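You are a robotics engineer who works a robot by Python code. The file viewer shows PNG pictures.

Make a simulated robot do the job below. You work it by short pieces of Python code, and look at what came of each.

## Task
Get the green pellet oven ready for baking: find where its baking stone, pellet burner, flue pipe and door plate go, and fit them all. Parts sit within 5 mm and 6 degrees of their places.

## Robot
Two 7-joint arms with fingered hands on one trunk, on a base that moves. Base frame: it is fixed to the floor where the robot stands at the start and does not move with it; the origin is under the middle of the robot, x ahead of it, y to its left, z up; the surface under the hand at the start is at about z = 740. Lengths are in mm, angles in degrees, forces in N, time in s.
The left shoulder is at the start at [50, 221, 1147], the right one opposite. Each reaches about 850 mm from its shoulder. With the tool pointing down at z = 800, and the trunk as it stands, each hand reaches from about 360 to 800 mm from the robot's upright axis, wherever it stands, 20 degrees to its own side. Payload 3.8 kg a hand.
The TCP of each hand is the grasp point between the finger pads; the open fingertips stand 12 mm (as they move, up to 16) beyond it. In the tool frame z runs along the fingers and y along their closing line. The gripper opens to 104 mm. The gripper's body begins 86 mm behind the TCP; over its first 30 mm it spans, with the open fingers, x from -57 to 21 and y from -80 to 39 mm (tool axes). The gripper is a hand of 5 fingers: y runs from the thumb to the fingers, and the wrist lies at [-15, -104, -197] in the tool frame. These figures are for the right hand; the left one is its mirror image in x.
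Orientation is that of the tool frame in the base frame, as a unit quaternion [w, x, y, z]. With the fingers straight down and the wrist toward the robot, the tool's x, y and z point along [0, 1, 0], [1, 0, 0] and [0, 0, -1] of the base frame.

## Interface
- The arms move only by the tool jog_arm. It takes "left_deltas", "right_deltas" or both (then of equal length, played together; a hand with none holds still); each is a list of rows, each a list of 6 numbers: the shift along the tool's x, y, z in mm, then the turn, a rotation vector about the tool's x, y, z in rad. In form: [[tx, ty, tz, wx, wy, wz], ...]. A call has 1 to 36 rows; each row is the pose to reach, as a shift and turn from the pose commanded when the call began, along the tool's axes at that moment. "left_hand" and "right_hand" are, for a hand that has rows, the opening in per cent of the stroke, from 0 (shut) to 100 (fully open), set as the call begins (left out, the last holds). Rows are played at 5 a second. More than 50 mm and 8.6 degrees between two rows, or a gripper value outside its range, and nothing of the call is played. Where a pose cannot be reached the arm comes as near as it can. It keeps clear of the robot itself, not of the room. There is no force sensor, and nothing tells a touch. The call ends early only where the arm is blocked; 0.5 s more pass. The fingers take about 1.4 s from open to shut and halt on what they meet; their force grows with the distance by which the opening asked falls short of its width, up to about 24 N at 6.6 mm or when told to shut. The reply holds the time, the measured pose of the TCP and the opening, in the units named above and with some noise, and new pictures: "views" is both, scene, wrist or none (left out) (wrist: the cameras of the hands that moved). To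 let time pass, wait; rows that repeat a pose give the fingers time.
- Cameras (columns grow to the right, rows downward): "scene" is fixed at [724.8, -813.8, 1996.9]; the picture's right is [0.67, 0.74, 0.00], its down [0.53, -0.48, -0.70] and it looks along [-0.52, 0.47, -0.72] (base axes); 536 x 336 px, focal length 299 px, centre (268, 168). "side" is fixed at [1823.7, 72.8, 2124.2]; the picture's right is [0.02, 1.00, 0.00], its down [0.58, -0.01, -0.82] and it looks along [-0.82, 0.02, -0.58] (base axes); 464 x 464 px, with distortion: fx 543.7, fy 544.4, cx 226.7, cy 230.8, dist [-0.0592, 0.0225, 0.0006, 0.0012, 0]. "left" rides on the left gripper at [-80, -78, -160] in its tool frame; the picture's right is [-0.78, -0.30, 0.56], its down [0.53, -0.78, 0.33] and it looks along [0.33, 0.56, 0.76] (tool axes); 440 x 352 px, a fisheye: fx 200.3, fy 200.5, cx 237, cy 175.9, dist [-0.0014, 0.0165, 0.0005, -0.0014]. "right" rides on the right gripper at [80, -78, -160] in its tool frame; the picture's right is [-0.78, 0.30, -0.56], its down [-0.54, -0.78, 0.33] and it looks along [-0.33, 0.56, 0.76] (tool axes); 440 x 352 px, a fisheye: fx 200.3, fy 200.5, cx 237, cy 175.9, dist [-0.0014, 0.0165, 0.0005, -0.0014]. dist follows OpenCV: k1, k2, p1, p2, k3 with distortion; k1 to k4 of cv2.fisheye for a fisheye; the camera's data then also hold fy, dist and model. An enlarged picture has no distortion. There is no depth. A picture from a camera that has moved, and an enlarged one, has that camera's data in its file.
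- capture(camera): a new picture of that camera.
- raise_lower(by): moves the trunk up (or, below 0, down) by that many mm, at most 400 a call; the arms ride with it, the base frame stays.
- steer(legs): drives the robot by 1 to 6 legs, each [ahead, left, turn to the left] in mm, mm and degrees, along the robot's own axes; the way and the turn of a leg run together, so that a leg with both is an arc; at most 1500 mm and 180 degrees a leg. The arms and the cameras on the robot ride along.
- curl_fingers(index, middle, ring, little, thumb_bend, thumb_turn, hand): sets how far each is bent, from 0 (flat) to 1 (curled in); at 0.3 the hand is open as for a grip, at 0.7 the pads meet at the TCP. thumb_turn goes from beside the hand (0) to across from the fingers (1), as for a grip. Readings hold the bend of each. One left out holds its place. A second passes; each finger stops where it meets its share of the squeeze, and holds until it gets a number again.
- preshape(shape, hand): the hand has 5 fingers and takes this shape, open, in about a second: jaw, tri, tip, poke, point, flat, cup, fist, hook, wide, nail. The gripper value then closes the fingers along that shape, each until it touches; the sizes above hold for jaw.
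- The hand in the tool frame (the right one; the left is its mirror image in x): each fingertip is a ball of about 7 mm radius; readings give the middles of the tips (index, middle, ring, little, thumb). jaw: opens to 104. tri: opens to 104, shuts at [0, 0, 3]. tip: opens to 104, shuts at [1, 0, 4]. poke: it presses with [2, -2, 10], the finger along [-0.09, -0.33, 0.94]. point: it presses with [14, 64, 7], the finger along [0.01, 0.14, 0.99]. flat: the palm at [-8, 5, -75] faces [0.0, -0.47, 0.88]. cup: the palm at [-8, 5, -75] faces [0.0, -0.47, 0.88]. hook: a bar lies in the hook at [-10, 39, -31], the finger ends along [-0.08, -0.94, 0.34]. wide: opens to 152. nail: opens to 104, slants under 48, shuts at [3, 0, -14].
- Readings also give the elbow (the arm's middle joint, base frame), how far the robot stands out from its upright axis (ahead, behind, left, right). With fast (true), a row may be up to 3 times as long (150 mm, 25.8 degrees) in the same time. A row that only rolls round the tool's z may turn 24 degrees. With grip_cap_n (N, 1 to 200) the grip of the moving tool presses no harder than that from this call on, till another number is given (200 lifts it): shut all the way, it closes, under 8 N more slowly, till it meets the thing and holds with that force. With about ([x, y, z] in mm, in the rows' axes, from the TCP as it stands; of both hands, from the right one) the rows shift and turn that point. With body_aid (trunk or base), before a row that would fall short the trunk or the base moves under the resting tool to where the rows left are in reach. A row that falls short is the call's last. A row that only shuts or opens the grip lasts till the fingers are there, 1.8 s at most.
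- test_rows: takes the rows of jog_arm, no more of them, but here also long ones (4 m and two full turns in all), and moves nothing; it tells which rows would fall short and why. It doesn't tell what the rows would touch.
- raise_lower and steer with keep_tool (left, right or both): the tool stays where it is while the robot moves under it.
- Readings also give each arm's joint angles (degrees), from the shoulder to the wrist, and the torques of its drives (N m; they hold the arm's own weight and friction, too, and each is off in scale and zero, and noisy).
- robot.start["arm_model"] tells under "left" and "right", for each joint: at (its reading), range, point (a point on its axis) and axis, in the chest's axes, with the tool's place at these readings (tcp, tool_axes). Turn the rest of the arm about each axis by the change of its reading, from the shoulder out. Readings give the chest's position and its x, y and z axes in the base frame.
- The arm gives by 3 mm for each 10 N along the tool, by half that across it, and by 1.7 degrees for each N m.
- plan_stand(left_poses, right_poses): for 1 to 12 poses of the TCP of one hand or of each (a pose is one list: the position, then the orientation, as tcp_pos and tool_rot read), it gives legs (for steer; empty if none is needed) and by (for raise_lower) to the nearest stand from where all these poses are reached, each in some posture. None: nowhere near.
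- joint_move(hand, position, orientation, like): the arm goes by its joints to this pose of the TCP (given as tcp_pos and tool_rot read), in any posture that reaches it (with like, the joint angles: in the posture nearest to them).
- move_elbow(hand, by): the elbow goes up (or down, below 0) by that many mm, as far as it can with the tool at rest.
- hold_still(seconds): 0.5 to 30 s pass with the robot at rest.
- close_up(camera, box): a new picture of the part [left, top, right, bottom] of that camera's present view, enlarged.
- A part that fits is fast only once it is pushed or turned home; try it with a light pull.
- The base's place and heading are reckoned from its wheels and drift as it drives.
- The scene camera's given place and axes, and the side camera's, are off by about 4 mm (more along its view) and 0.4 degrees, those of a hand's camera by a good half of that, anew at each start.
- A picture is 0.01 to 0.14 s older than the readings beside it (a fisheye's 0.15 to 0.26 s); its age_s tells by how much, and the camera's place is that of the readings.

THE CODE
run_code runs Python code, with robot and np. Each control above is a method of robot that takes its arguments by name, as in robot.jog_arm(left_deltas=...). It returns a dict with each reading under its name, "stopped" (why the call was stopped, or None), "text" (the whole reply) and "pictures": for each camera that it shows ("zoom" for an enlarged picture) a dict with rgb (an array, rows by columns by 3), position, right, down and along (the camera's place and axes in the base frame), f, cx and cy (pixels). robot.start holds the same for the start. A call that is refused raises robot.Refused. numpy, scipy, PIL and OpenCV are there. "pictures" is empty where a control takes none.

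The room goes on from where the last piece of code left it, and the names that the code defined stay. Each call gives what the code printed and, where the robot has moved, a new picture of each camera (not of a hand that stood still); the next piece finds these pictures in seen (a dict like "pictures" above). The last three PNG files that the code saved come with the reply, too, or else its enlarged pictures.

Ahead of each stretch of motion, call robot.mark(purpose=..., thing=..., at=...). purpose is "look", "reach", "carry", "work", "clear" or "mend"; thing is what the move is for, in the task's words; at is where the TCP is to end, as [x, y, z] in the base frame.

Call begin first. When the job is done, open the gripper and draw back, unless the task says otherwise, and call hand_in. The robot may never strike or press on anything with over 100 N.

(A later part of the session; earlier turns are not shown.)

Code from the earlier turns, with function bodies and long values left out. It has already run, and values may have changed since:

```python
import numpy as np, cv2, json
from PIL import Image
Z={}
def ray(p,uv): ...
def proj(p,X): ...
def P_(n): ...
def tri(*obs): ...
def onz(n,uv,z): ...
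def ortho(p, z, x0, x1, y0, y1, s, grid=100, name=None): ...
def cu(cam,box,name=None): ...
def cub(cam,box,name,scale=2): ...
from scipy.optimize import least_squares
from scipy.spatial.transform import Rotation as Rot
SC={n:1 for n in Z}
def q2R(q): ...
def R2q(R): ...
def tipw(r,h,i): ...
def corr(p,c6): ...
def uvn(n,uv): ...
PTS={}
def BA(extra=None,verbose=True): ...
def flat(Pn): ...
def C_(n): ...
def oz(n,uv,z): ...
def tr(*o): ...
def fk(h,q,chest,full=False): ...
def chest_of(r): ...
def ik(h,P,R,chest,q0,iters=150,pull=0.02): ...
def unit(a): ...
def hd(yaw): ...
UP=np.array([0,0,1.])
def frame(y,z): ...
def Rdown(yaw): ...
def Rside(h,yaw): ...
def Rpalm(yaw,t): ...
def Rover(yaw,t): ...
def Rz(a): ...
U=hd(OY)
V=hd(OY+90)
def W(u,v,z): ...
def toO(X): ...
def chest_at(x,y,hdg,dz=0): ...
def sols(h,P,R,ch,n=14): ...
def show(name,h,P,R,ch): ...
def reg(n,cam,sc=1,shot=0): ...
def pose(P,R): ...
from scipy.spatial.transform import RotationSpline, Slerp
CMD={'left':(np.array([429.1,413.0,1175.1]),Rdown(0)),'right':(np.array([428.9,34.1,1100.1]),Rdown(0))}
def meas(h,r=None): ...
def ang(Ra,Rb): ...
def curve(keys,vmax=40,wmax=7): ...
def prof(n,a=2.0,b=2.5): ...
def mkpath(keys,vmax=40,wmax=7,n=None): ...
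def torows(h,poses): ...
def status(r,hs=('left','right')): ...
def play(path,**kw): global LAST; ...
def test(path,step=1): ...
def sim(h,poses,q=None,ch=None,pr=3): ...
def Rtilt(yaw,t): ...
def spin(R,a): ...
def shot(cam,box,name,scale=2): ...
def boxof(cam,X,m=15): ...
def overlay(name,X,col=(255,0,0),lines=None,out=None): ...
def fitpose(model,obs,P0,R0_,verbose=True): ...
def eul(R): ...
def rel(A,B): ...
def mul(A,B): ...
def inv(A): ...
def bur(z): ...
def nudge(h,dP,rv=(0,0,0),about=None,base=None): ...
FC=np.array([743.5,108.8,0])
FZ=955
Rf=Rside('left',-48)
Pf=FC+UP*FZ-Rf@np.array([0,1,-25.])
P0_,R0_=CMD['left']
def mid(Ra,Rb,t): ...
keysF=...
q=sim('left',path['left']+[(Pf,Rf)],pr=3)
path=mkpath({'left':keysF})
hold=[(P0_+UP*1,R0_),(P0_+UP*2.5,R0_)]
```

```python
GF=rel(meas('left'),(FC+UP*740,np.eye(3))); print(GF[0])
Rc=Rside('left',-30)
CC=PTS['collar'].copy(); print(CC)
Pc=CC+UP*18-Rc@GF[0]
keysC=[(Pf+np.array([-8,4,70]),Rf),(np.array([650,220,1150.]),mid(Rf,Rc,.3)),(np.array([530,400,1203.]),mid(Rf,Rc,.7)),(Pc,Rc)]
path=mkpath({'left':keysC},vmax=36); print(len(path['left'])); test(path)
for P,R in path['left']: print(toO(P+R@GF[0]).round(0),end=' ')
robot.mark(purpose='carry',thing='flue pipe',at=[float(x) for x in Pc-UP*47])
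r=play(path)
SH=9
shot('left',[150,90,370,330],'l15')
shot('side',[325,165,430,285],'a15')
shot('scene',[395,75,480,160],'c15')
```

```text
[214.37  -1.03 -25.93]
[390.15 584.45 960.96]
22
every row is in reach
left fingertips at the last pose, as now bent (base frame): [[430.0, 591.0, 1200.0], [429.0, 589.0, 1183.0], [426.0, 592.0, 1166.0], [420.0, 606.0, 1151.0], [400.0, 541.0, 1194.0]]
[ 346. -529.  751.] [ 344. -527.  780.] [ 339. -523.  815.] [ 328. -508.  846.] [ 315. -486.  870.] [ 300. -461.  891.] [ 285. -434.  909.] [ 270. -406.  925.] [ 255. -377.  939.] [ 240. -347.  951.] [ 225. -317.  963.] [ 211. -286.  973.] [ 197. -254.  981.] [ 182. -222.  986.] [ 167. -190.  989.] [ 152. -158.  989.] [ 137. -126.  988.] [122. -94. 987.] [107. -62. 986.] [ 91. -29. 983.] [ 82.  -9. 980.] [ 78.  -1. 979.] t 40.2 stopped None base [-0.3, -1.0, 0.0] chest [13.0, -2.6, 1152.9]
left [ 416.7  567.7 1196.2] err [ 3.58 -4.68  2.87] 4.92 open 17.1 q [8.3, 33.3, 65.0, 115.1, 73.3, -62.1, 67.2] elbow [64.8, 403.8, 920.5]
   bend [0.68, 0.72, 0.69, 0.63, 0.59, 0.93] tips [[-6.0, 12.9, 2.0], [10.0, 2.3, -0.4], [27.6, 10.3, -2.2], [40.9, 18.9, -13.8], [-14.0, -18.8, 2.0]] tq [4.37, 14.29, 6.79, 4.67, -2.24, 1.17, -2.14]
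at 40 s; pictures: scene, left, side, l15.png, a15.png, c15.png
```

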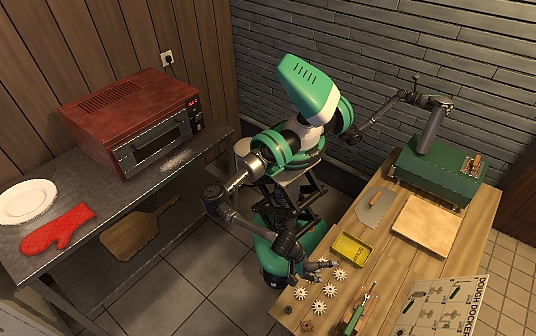

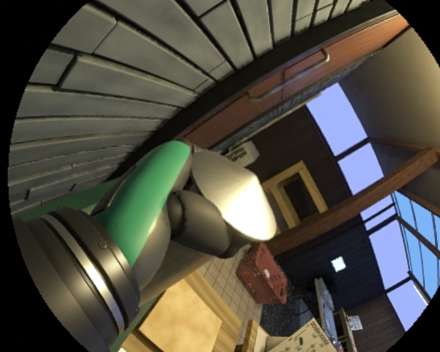

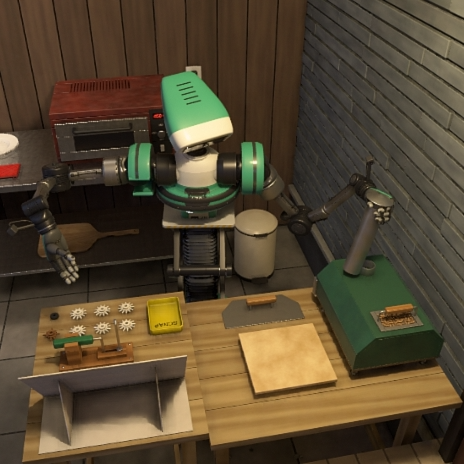

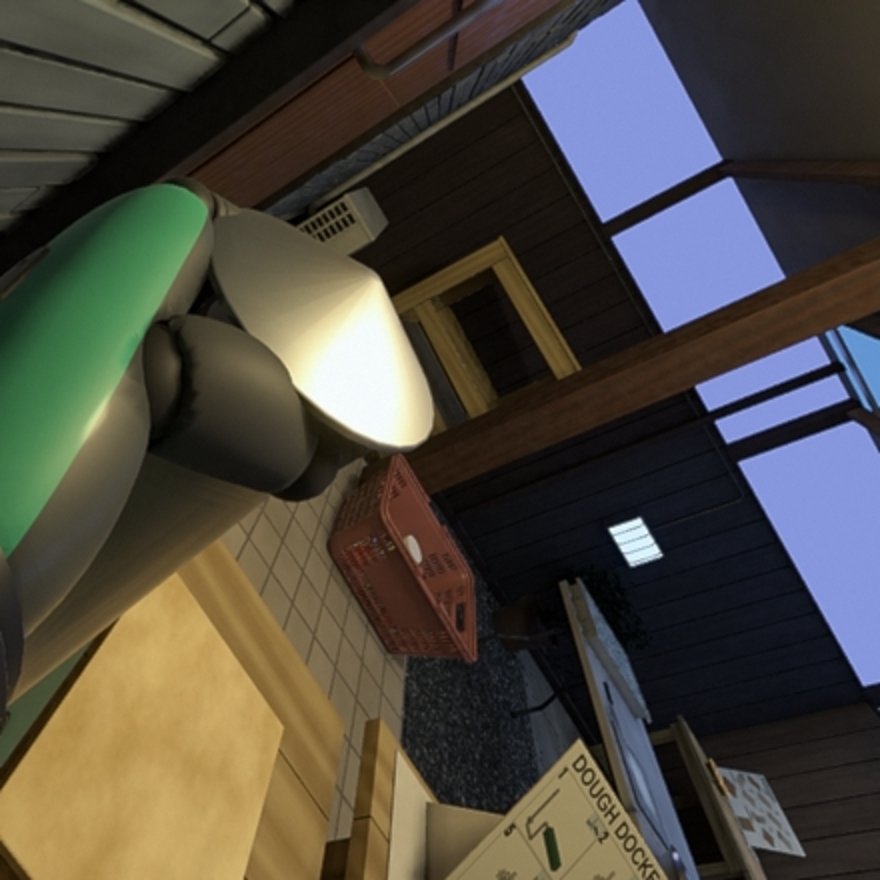

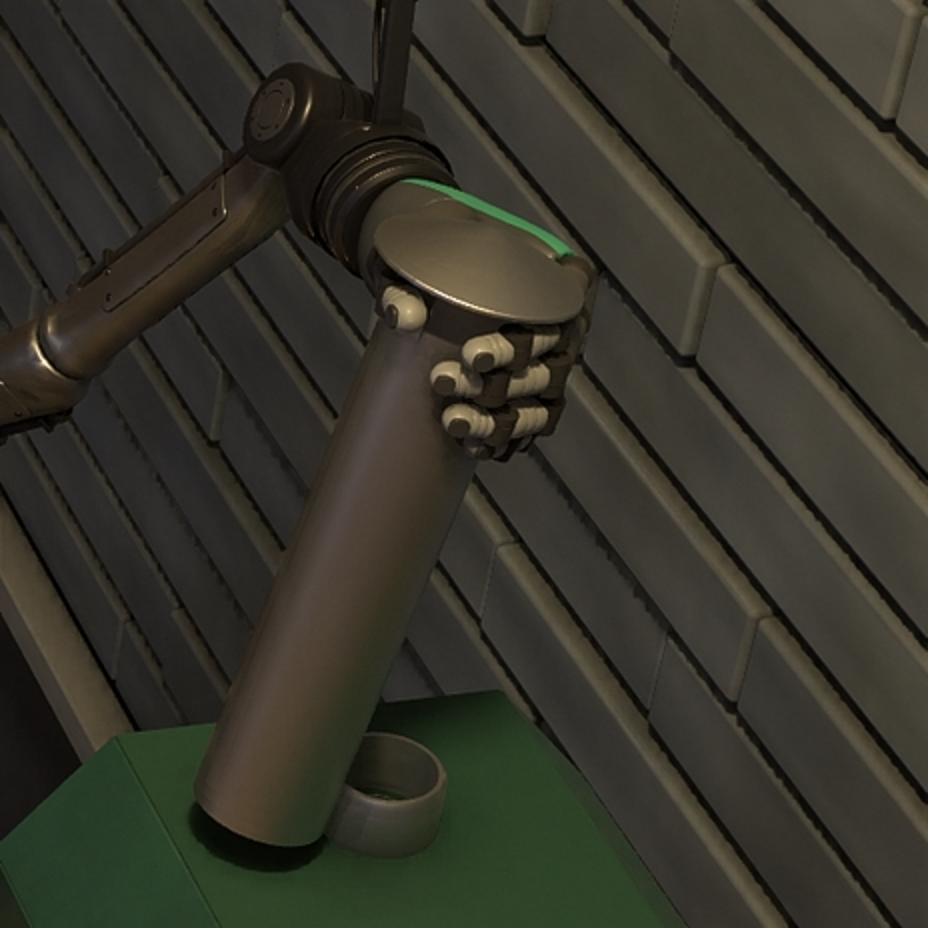

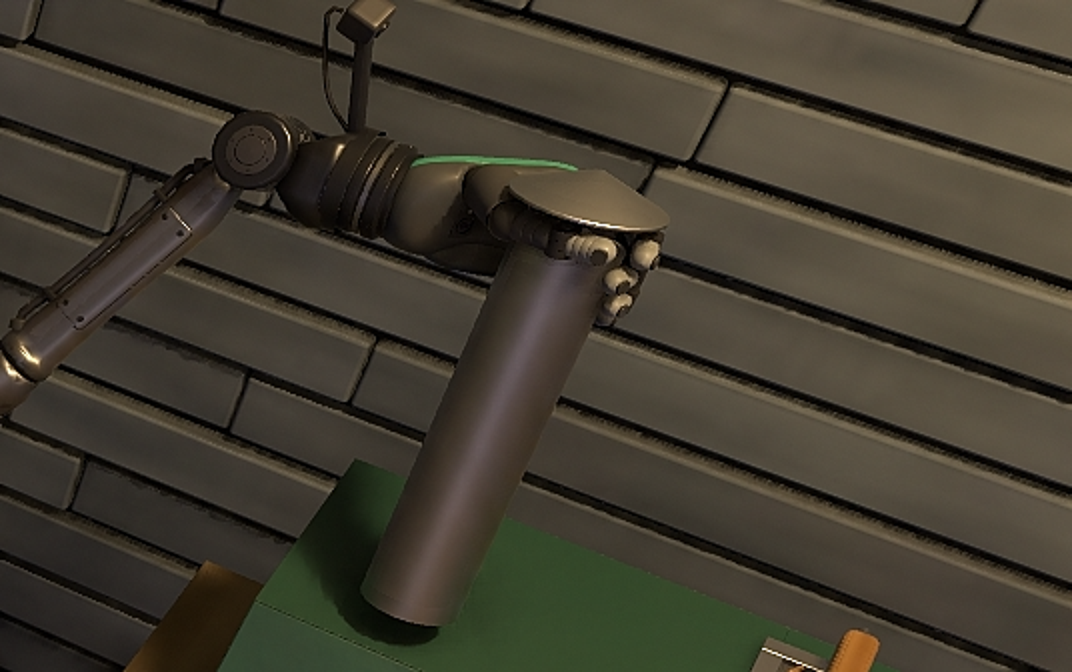

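```python
print(toO(tr(('a15',(262,810)),('c15',(407,596)))[0]), toO(oz('a15',(391,766),961)), toO(oz('a15',(116,739),930)),toO(oz('a15',(499,690),930)),toO(oz('c15',(256,601),930)))
P0_,R0_=CMD['left']
robot.mark(purpose='mend',thing='flue pipe',at=[float(x) for x in P0_-40*V+UP*55])
r=play(mkpath({'left':[(P0_-32*V+UP*12,R0_),(P0_-40*V+UP*55,R0_)]},vmax=14))
SH=10
shot('left',[150,90,370,330],'l16')
shot('side',[325,165,430,285],'a16')
shot('scene',[395,75,480,160],'c16')
```

```text
[ 79.84 -57.34 949.26] [ 77.43   0.93 961.  ] [  0.77 -95.99 930.  ] [ -2.18  92.19 930.  ] [ -0.02 -94.58 930.  ]
t 43.0 stopped None base [-0.4, -0.9, 0.0] chest [10.2, 0.7, 1152.6]
left [ 420.9  532.1 1249.4] err [ 1.24 -0.81  1.07] 0.48 open 16.4 q [9.7, 41.9, 62.8, 120.1, 67.6, -66.5, 77.9] elbow [70.3, 435.7, 950.9]
   bend [0.68, 0.73, 0.69, 0.61, 0.58, 1.0] tips [[-5.0, 12.1, 2.9], [10.9, 0.1, -1.2], [27.8, 11.1, -1.9], [43.1, 21.5, -13.4], [3.0, -19.0, 1.3]] tq [5.43, 13.13, 3.88, 4.99, 0.45, 1.92, -0.03]
at 43 s; pictures: scene, left, side, l16.png, a16.png, c16.png
```

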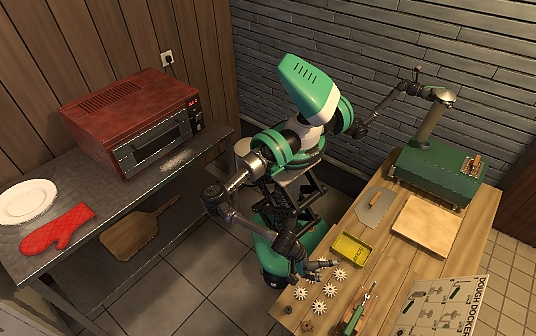

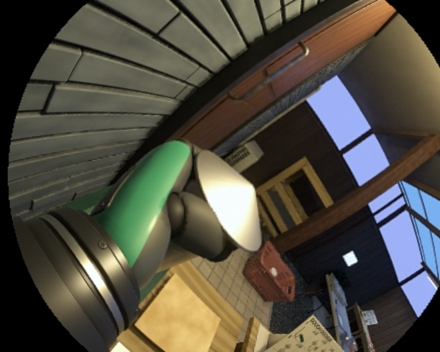

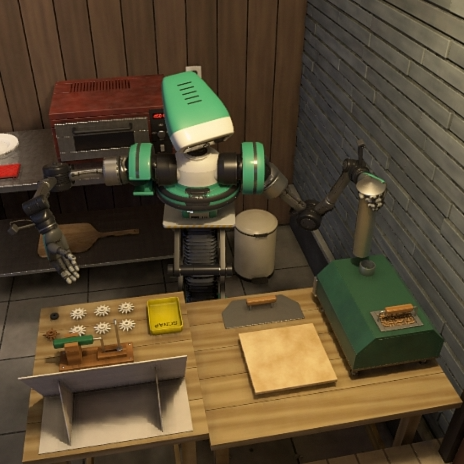

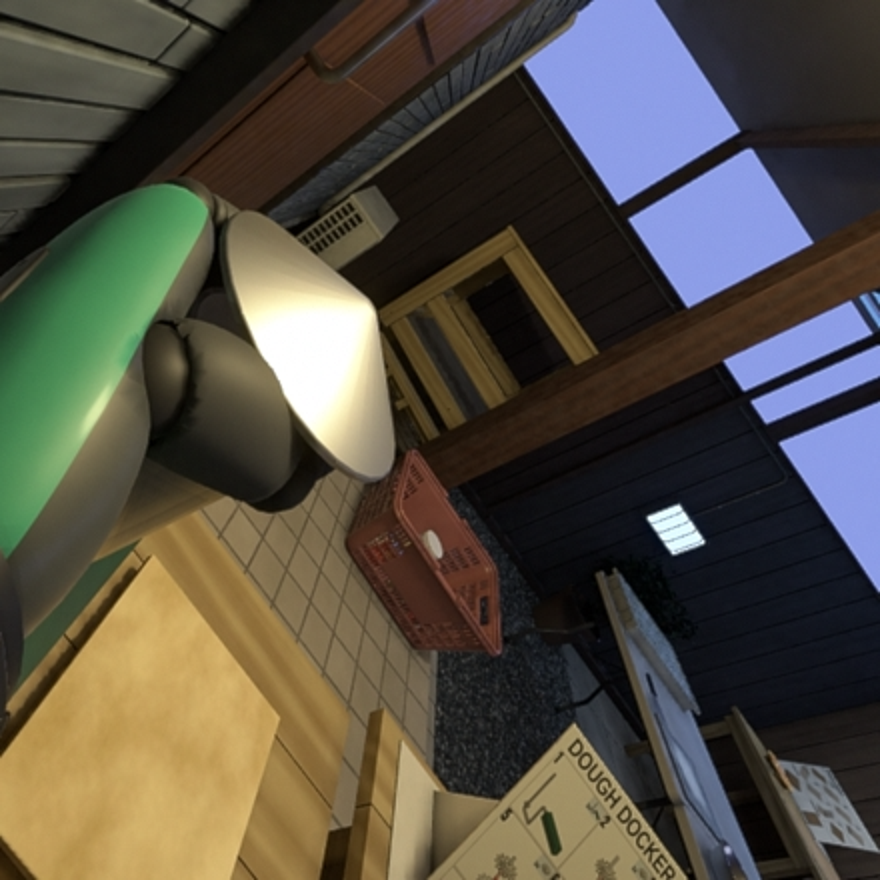

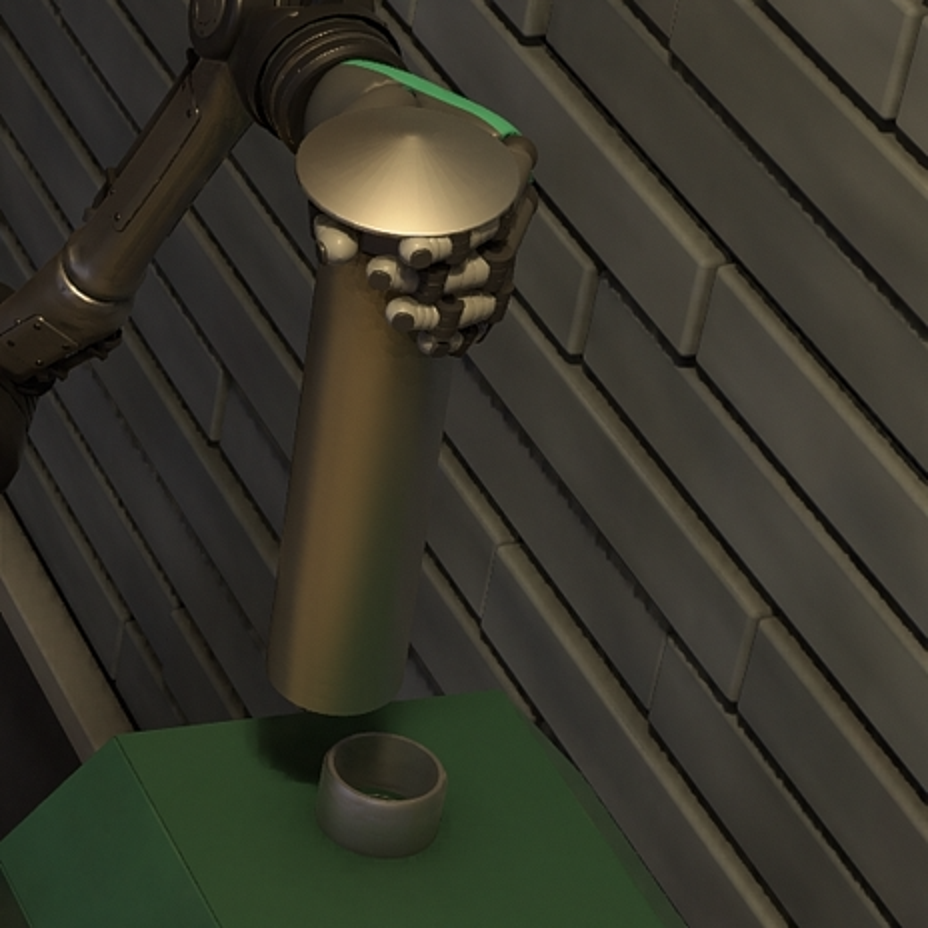

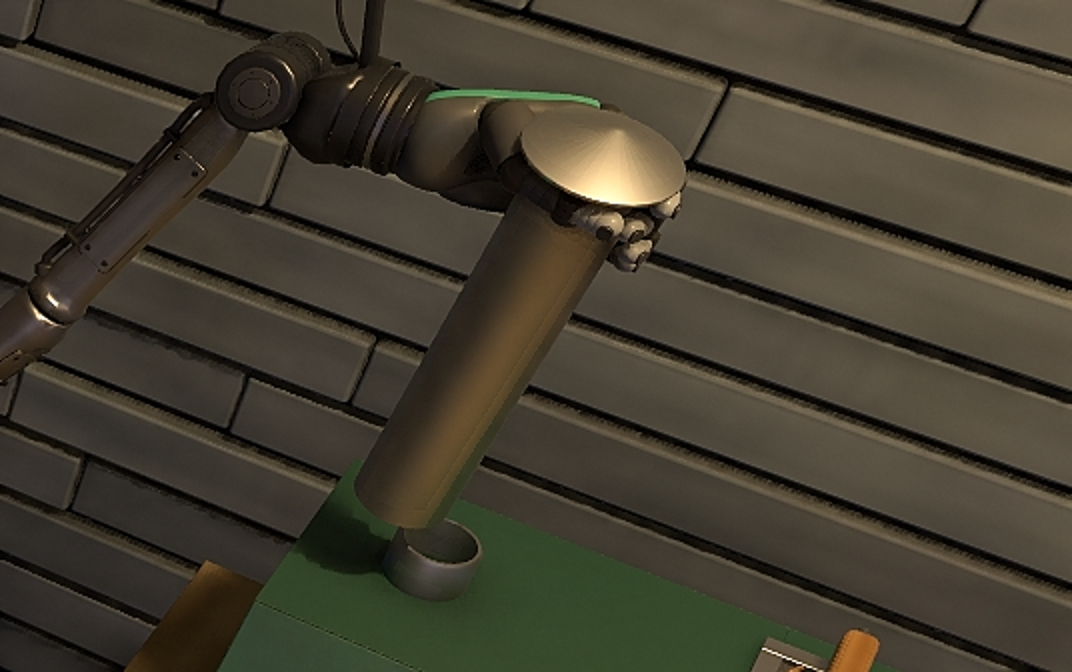

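```python
from scipy.ndimage import map_coordinates, gaussian_filter
def img(n): return np.asarray(Z[n]['rgb']).astype(float)
def cyl_samples(p,B,d,r,hs,rim=True,top=None):
    # returns list of (kind,param) edge samples on silhouette and near rim
    o=np.array(p['position']); out=[]
    for h in hs:
        for s in (1,-1): out.append(('s',h,s))
    if rim:
        for a in np.linspace(-70,70,15): out.append(('r',0,a))
    return out
def cyl_pt(p,B,d,r,smp):
    k,h,s=smp; o=np.array(p['position']); c=B+d*h; w=o-c; w=w-d*(w@d); D=np.linalg.norm(w); w/=D; t=np.cross(d,w)
    a=np.arccos(r/D)*s if k=='s' else np.radians(s)
    X=c+r*(np.cos(a)*w+np.sin(a)*t); T=d if k=='s' else (-np.sin(a)*w+np.cos(a)*t)
    uv=proj(p,[X,X+T]); tt=unit(uv[1]-uv[0]); return uv[0],np.array([-tt[1],tt[0]])
def find_edge(im,uv,nrm,rad=4):
    ts=np.arange(-rad,rad+.01,.25); tg=np.array([nrm[1],-nrm[0]])
    prof_=np.zeros((len(ts),3))
    for w in (-2,-1,0,1,2):
        pts=uv[None]+ts[:,None]*nrm+w*tg
        for c in range(3): prof_[:,c]+=map_coordinates(im[...,c],[pts[:,1],pts[:,0]],order=1)/5
    g=np.linalg.norm(np.gradient(gaussian_filter(prof_,(2,0)),axis=0),axis=1); i=np.argmax(g[2:-2])+2
    return uv+ts[i]*nrm,g[i]*4
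def fitcyl(names,B,d,r,hs,fixr=True,fixd=False,rads=(5,3,2),samples=None,draw=True):
    B=np.array(B,float); d=unit(d)
    for rad in rads:
        E=[]
        for n in names:
            p=C_(n); im=img(n)
            for smp in (samples or cyl_samples(p,B,d,r,hs)):
                uv,nr=cyl_pt(p,B,d,r,smp); e,g=find_edge(im,uv,nr,rad)
                if g>2: E.append((n,p,smp,e,min(g,8)/8))
        def f(x):
            dd=d if fixd else unit(d+np.array([x[3],x[4],0])/200); rr=r if fixr else r+x[5]; res=[]
            for n,p,smp,e,w in E:
                uv,nr=cyl_pt(p,B+x[:3],dd,rr,smp); res.append(w*((e-uv)@nr)*np.linalg.norm(B-p['position'])/p['f'])
            return np.array(res+list(x*1e-3))
        s=least_squares(f,np.zeros(6),loss='soft_l1',f_scale=0.3); x=s.x
        B=B+x[:3]
        if not fixd: d=unit(d+np.array([x[3],x[4],0])/200)
        if not fixr: r+=x[5]
    print('n',len(E),'rms',np.sqrt(np.mean(s.fun**2)).round(2),'B',toO(B),'tilt u,v',np.degrees([d@U,d@V]),'r',round(r,2))
    if draw:
        for n in names:
            im=np.array(Image.open(n+'.png').convert('RGB'))
            for m,p,smp,e,w in E:
                if m==n:
                    uv,_=cyl_pt(p,B,d,r,smp); cv2.circle(im,tuple(int(round(((t+.5)*SC[n]-.5)*8)) for t in uv),12,(255,0,0),-1,cv2.LINE_AA,3)
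            Image.fromarray(im).save(n+'.png')
    return B,d,r
Bp,_=tr(('a16',(335,683)),('c16',(399,503))); Tp,e=tr(('a16',(413,137)),('c16',(619,133))); print(toO(Bp),toO(Tp),e,np.linalg.norm(Tp-Bp))
Bp,dp,rp=fitcyl(['a16','c16'],Bp,Tp-Bp,28.3,np.arange(8,170,10),fixr=False)
sm=[('s',h,s) for h in (6,12,18,24) for s in(1,-1)]+[('r',0,a) for a in np.linspace(-70,70,11)]+[('r',30,a) for a in np.linspace(100,260,13)]
Bc,dc,rc=fitcyl(['a16','c16'],CC-UP*30,UP,25.5,[],fixr=False,fixd=True,samples=sm,rads=(3,2,2))
```

```text
[ 47.29 -17.1  987.49] [  71.78  -39.85 1283.79] [0.1 0.1] 298.1792582083225
n 94 rms 0.49 B [ 46.26 -17.79 994.77] tilt u,v [ 4.67 -4.49] r 29.78
n 62 rms 0.79 B [ 77.55  -1.56 929.77] tilt u,v [0. 0.] r 26.13
at 43 s; pictures: a16.png, c16.png
```

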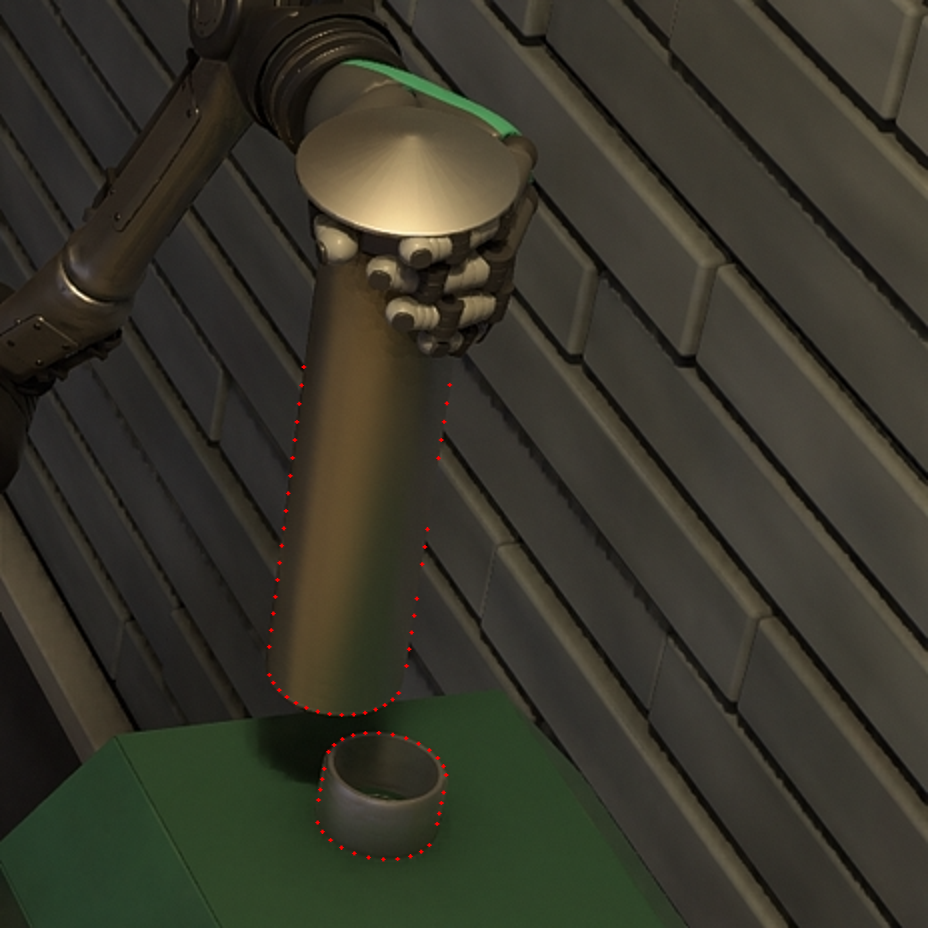

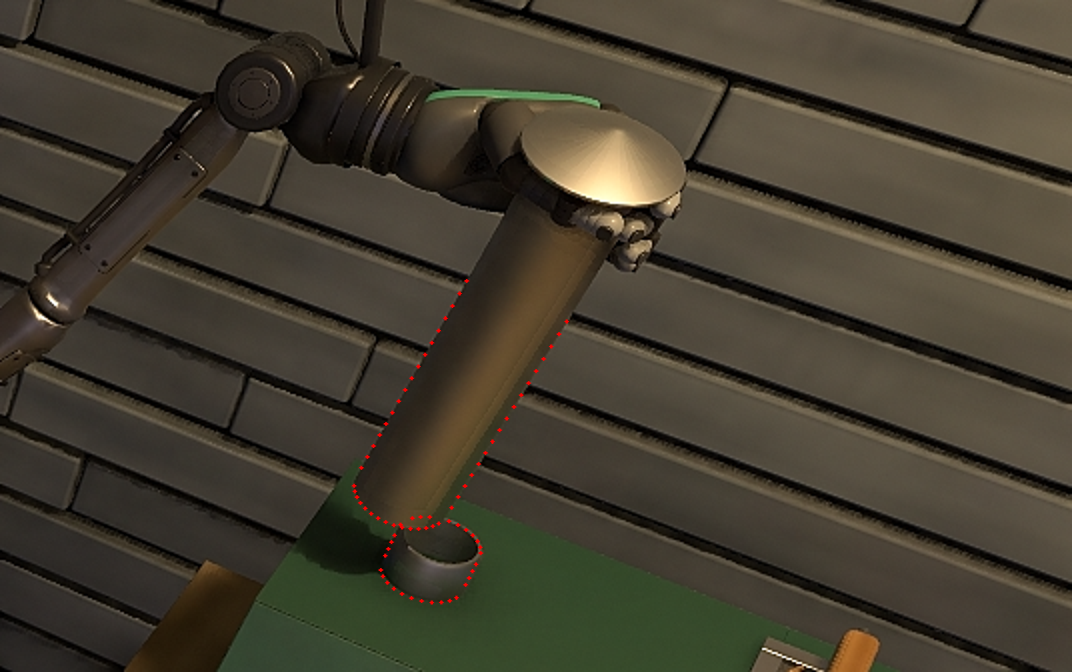

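```python
def align(d): 
    a=np.cross(d,UP); return np.degrees(np.arcsin(np.linalg.norm(a)))*unit(a)
CT=W(77.6,-1.2,960)
tgt=nudge('left',CT+UP*9-Bp,align(dp),Bp)
robot.mark(purpose='carry',thing='flue pipe',at=[float(x) for x in tgt[0]-UP*38])
m=nudge('left',(CT+UP*24-Bp)*[.7,.7,1],align(dp)*.7,Bp)
r=play(mkpath({'left':[m,tgt]},vmax=9,wmax=1.6))
SH=11
shot('side',[325,165,430,285],'a17')
shot('scene',[395,75,480,160],'c17')
Bp,dp,rp=fitcyl(['a17','c17'],CT+UP*9,UP,29.6,np.arange(8,170,10),rads=(8,5,3,2))
```

```text
t 45.1 stopped None base [-0.4, -0.9, 0.0] chest [10.3, 0.8, 1152.2]
left [ 423.5  570.5 1228.9] err [-0.38 -0.39  0.6 ] 0.09 open 16.6 q [11.0, 37.8, 62.9, 113.5, 72.1, -60.5, 70.4] elbow [77.3, 422.1, 934.8]
   bend [0.67, 0.73, 0.69, 0.61, 0.58, 1.0] tips [[-5.5, 12.6, 3.6], [10.1, 1.1, -1.1], [27.8, 11.1, -1.9], [43.6, 21.1, -12.5], [1.2, -18.3, 1.6]] tq [6.17, 14.78, 3.36, 5.8, 0.77, 1.75, 0.07]
n 98 rms 0.5 B [ 76.37  -5.12 969.61] tilt u,v [0.27 1.05] r 29.6
at 45 s; pictures: scene, left, side, a17.png, c17.png
```

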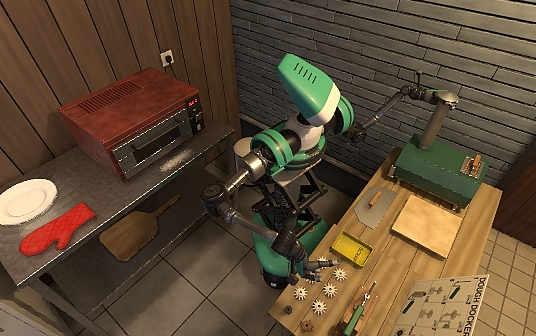

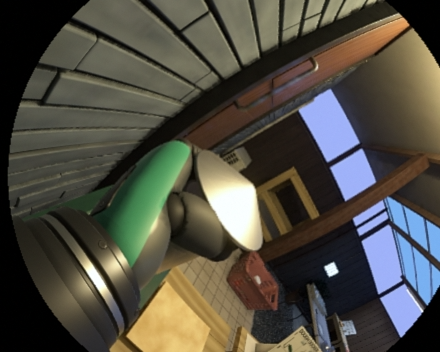

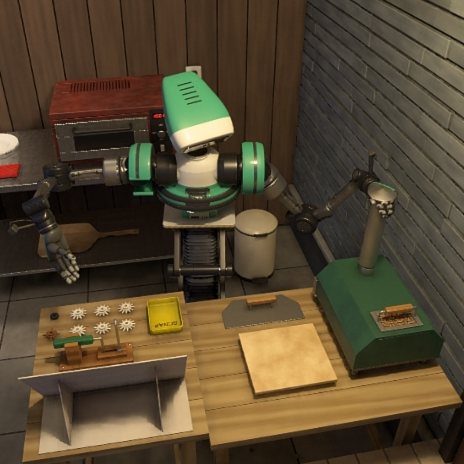

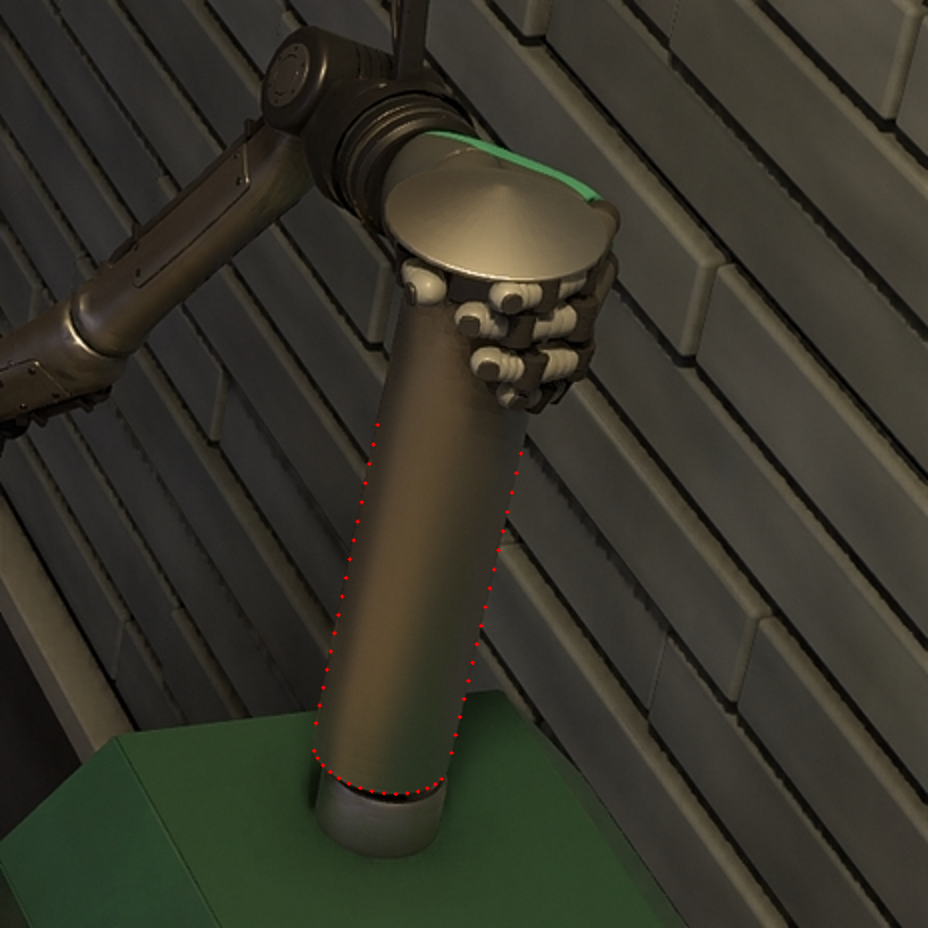

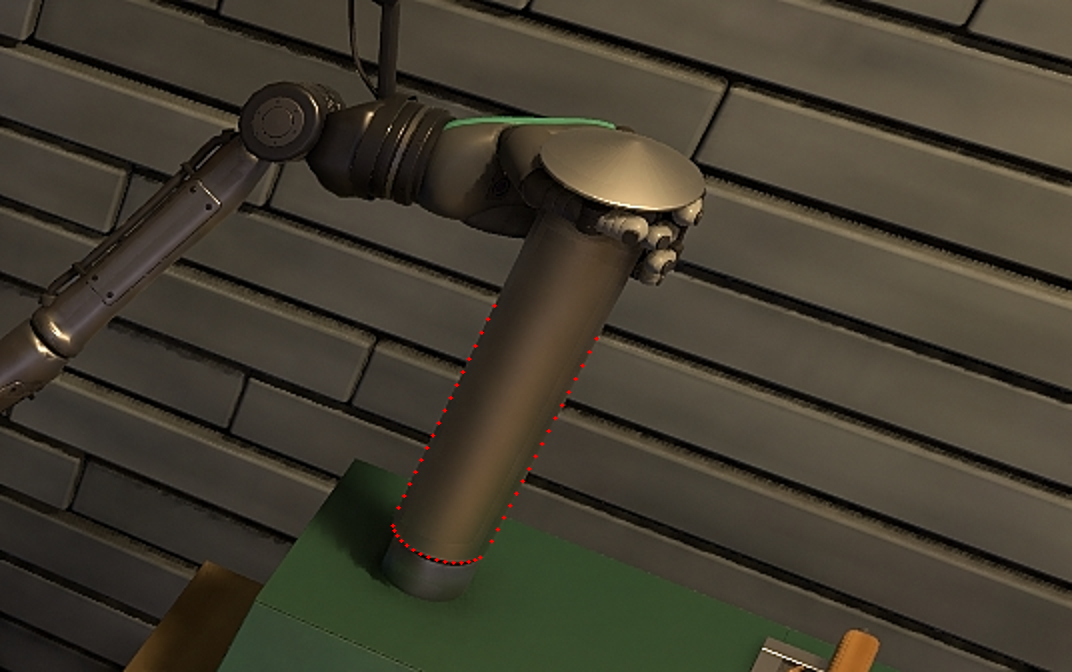

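```python
sm=[('s',h,s) for h in (6,10,14,18) for s in(1,-1)]+[('r',0,a) for a in np.linspace(-70,70,11)]
Bc,dc,rc=fitcyl(['a3','c4'],CC-UP*30,UP,25.8,[],fixr=False,fixd=True,samples=sm+[('r',30,a) for a in np.linspace(100,260,13)],rads=(3,2,2),draw=False)
CT=W(77.6,-1.3,960)
r=play(mkpath({'left':[nudge('left',CT+UP*3.5-Bp)]},vmax=4))
SH=12
shot('side',[335,215,405,295],'a18')
shot('scene',[400,108,460,160],'c18')
Bp,dp,rp=fitcyl(['a18','c18'],CT+UP*3.5,dp,29.6,np.arange(8,150,10),rads=(8,5,3,2))
```

```text
n 62 rms 0.63 B [ 77.57  -1.09 929.53] tilt u,v [0. 0.] r 26.03
t 46.2 stopped None base [-0.4, -0.9, 0.0] chest [10.3, 0.8, 1152.2]
left [ 426.8  573.9 1222.1] err [ 2.33 -0.96 -0.09] 0.17 open 16.5 q [10.9, 37.2, 62.9, 112.8, 72.6, -60.2, 69.0] elbow [74.4, 416.1, 931.6]
   bend [0.68, 0.73, 0.69, 0.61, 0.58, 1.0] tips [[-6.5, 12.8, 1.5], [10.1, 1.1, -1.1], [27.8, 11.1, -1.9], [43.6, 21.1, -12.5], [1.2, -18.3, 1.6]] tq [5.9, 13.91, 3.23, 6.13, 0.78, 1.9, -0.03]
n 90 rms 0.28 B [ 78.77  -3.01 963.51] tilt u,v [0.09 1.46] r 29.6
at 46 s; pictures: scene, left, side, a18.png, c18.png
```

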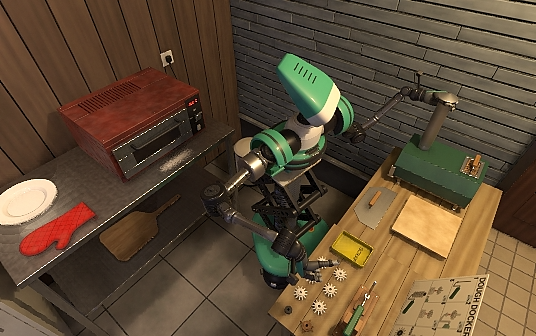

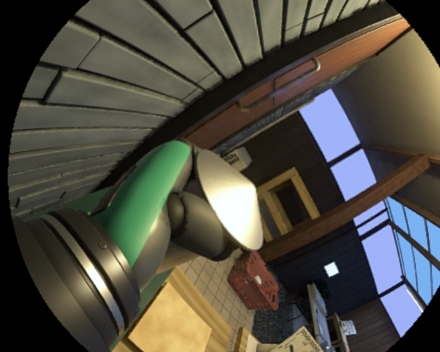

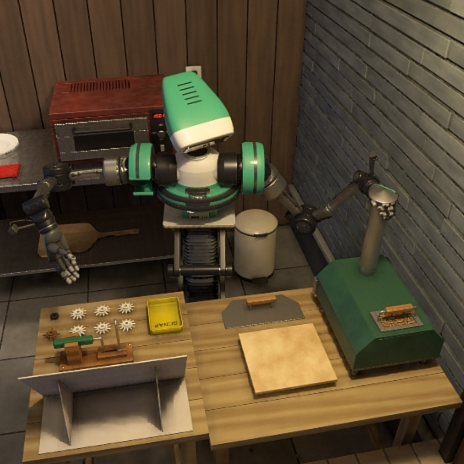

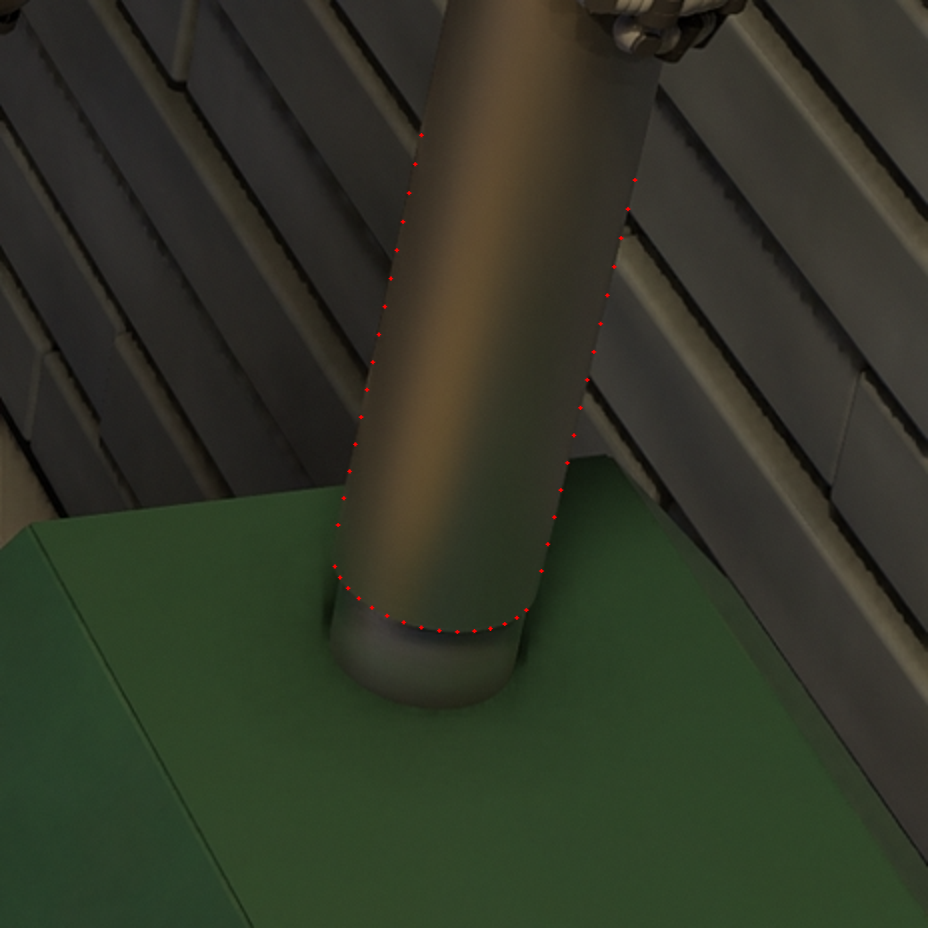

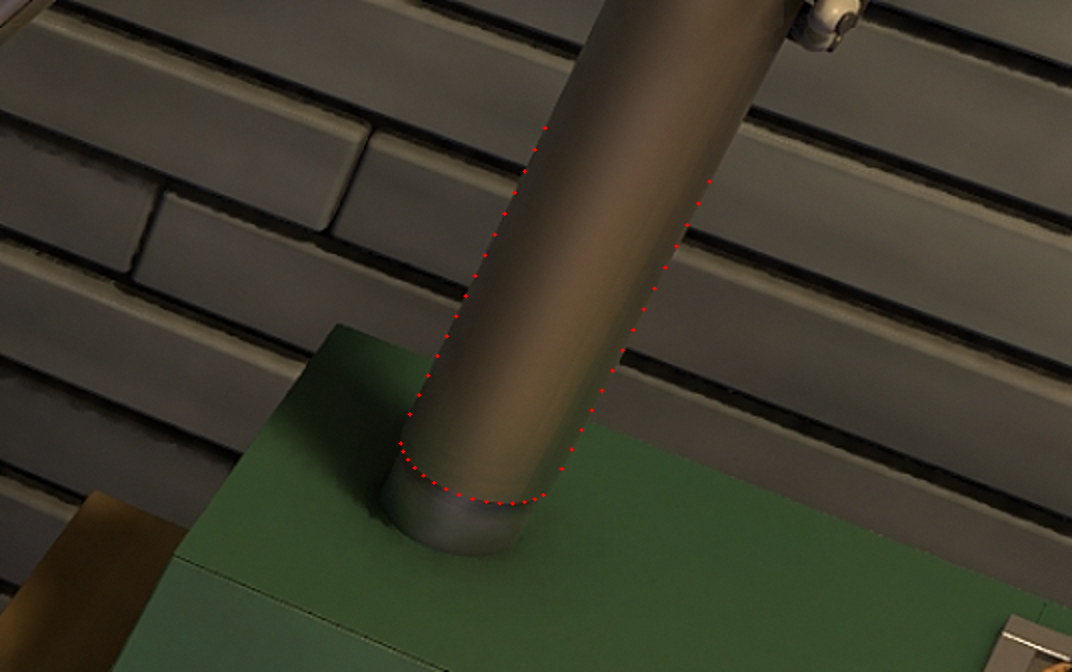

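```python
c=-1.2*U+2.0*V
ps=[nudge('left',c),nudge('left',c-UP*2),nudge('left',c-UP*6),nudge('left',c-UP*11)]
r=play({'left':ps})
SH=13
shot('side',[335,215,405,295],'a19')
shot('scene',[400,108,460,160],'c19')
Bp,dp,rp=fitcyl(['a19','c19'],CT-UP*5,dp,29.6,np.arange(8,150,10),rads=(9,5,3,2))
```

```text
t 47.5 stopped None base [-0.4, -0.9, 0.0] chest [9.3, -1.0, 1153.5]
left [ 423.2  574.2 1216.9] err [ 0.24 -2.44  5.71] 0.65 open 16.5 q [10.4, 36.2, 63.4, 112.8, 73.2, -60.1, 67.3] elbow [71.3, 415.3, 927.8]
   bend [0.67, 0.73, 0.69, 0.62, 0.58, 1.0] tips [[-6.2, 13.0, 2.6], [10.1, 1.1, -1.1], [27.8, 11.1, -1.9], [42.1, 20.8, -11.1], [-1.3, -19.3, 1.6]] tq [3.15, 10.66, 1.09, 2.69, -0.15, -0.14, -0.03]
n 90 rms 0.29 B [ 76.36  -1.86 958.86] tilt u,v [-0.07  1.1 ] r 29.6
at 47 s; pictures: scene, left, side, a19.png, c19.png
```

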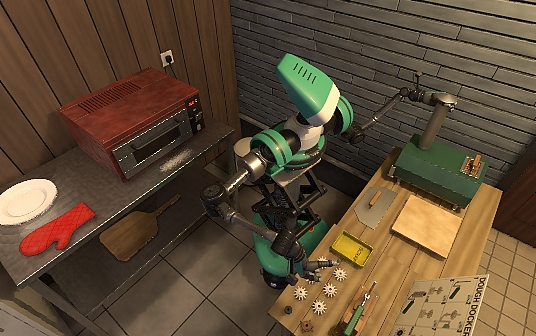

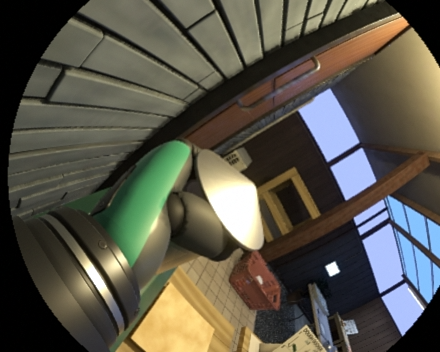

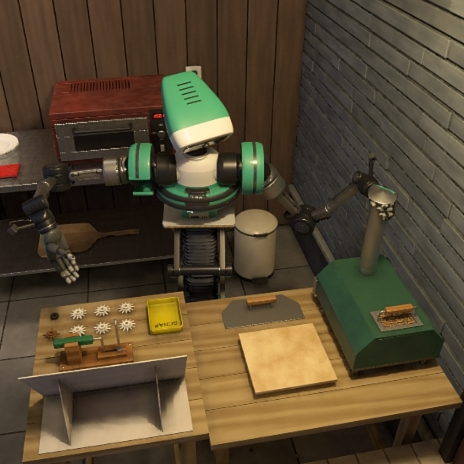

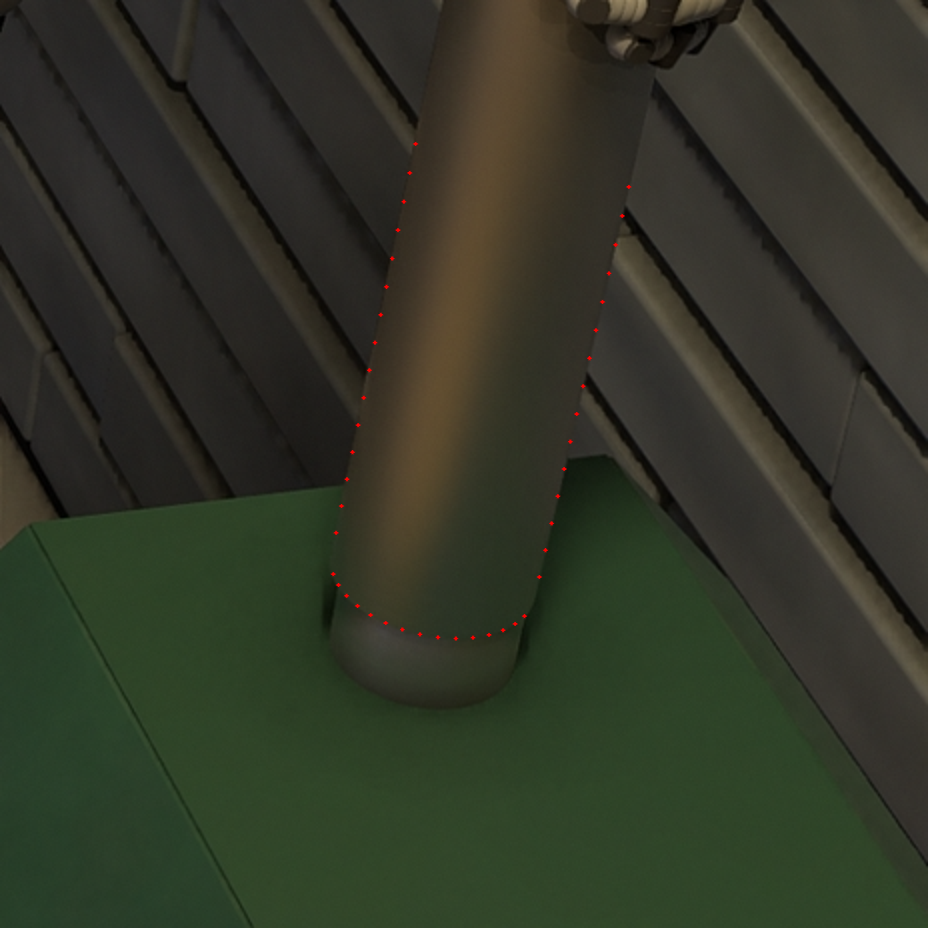

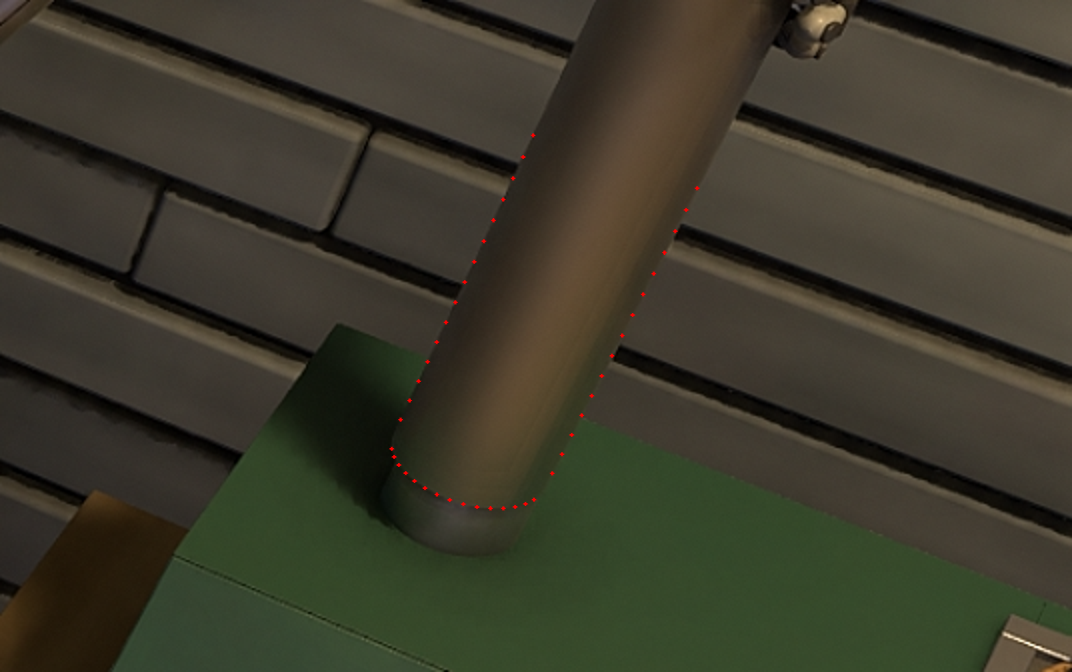

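```python
def crop(n,X,rad,scale=6):
    im=np.asarray(Z[n]['rgb']).astype(np.uint8); uv=proj(C_(n),X)[0]
    x0,y0=int(uv[0]-rad),int(uv[1]-rad)
    M=np.array([[scale,0,-x0*scale+(scale-1)/2],[0,scale,-y0*scale+(scale-1)/2]],float)
    out=cv2.warpAffine(im,M,(2*rad*scale,2*rad*scale),flags=cv2.INTER_CUBIC)
    out=np.clip((out/255.)**0.7*300,0,255).astype(np.uint8)
    return out,lambda Y:proj(C_(n),Y)@M[:,:2].T+M[:,2]
def circ(c,r,n=48): return np.array([c+r*hd(a) for a in np.linspace(0,360,n,endpoint=False)])
tiles=[]
for n,rad,s in [('a3',60,4),('c4',40,6),('l2',60,4),('a19',80,3),('c19',60,4),('a16',48,5)]:
    o,f=crop(n,W(77.6,-1.2,950),rad,s)
    for c,rr,col in [(W(77.6,-1.2,959.5),25.7,(255,0,0)),(W(77.6,-1.2,959.5),22.3,(0,255,255)),(W(77.6,-1.2,930.5),25.7,(255,255,0))]:
        for u in f(circ(c,rr,24)): cv2.circle(o,(int(u[0]*8),int(u[1]*8)),10,col,-1,cv2.LINE_AA,3)
    tiles.append(o)
Image.fromarray(np.vstack([np.hstack(tiles[:3]),np.hstack(tiles[3:])])).save('t.png')
```

```text
at 47 s; pictures: t.png
```

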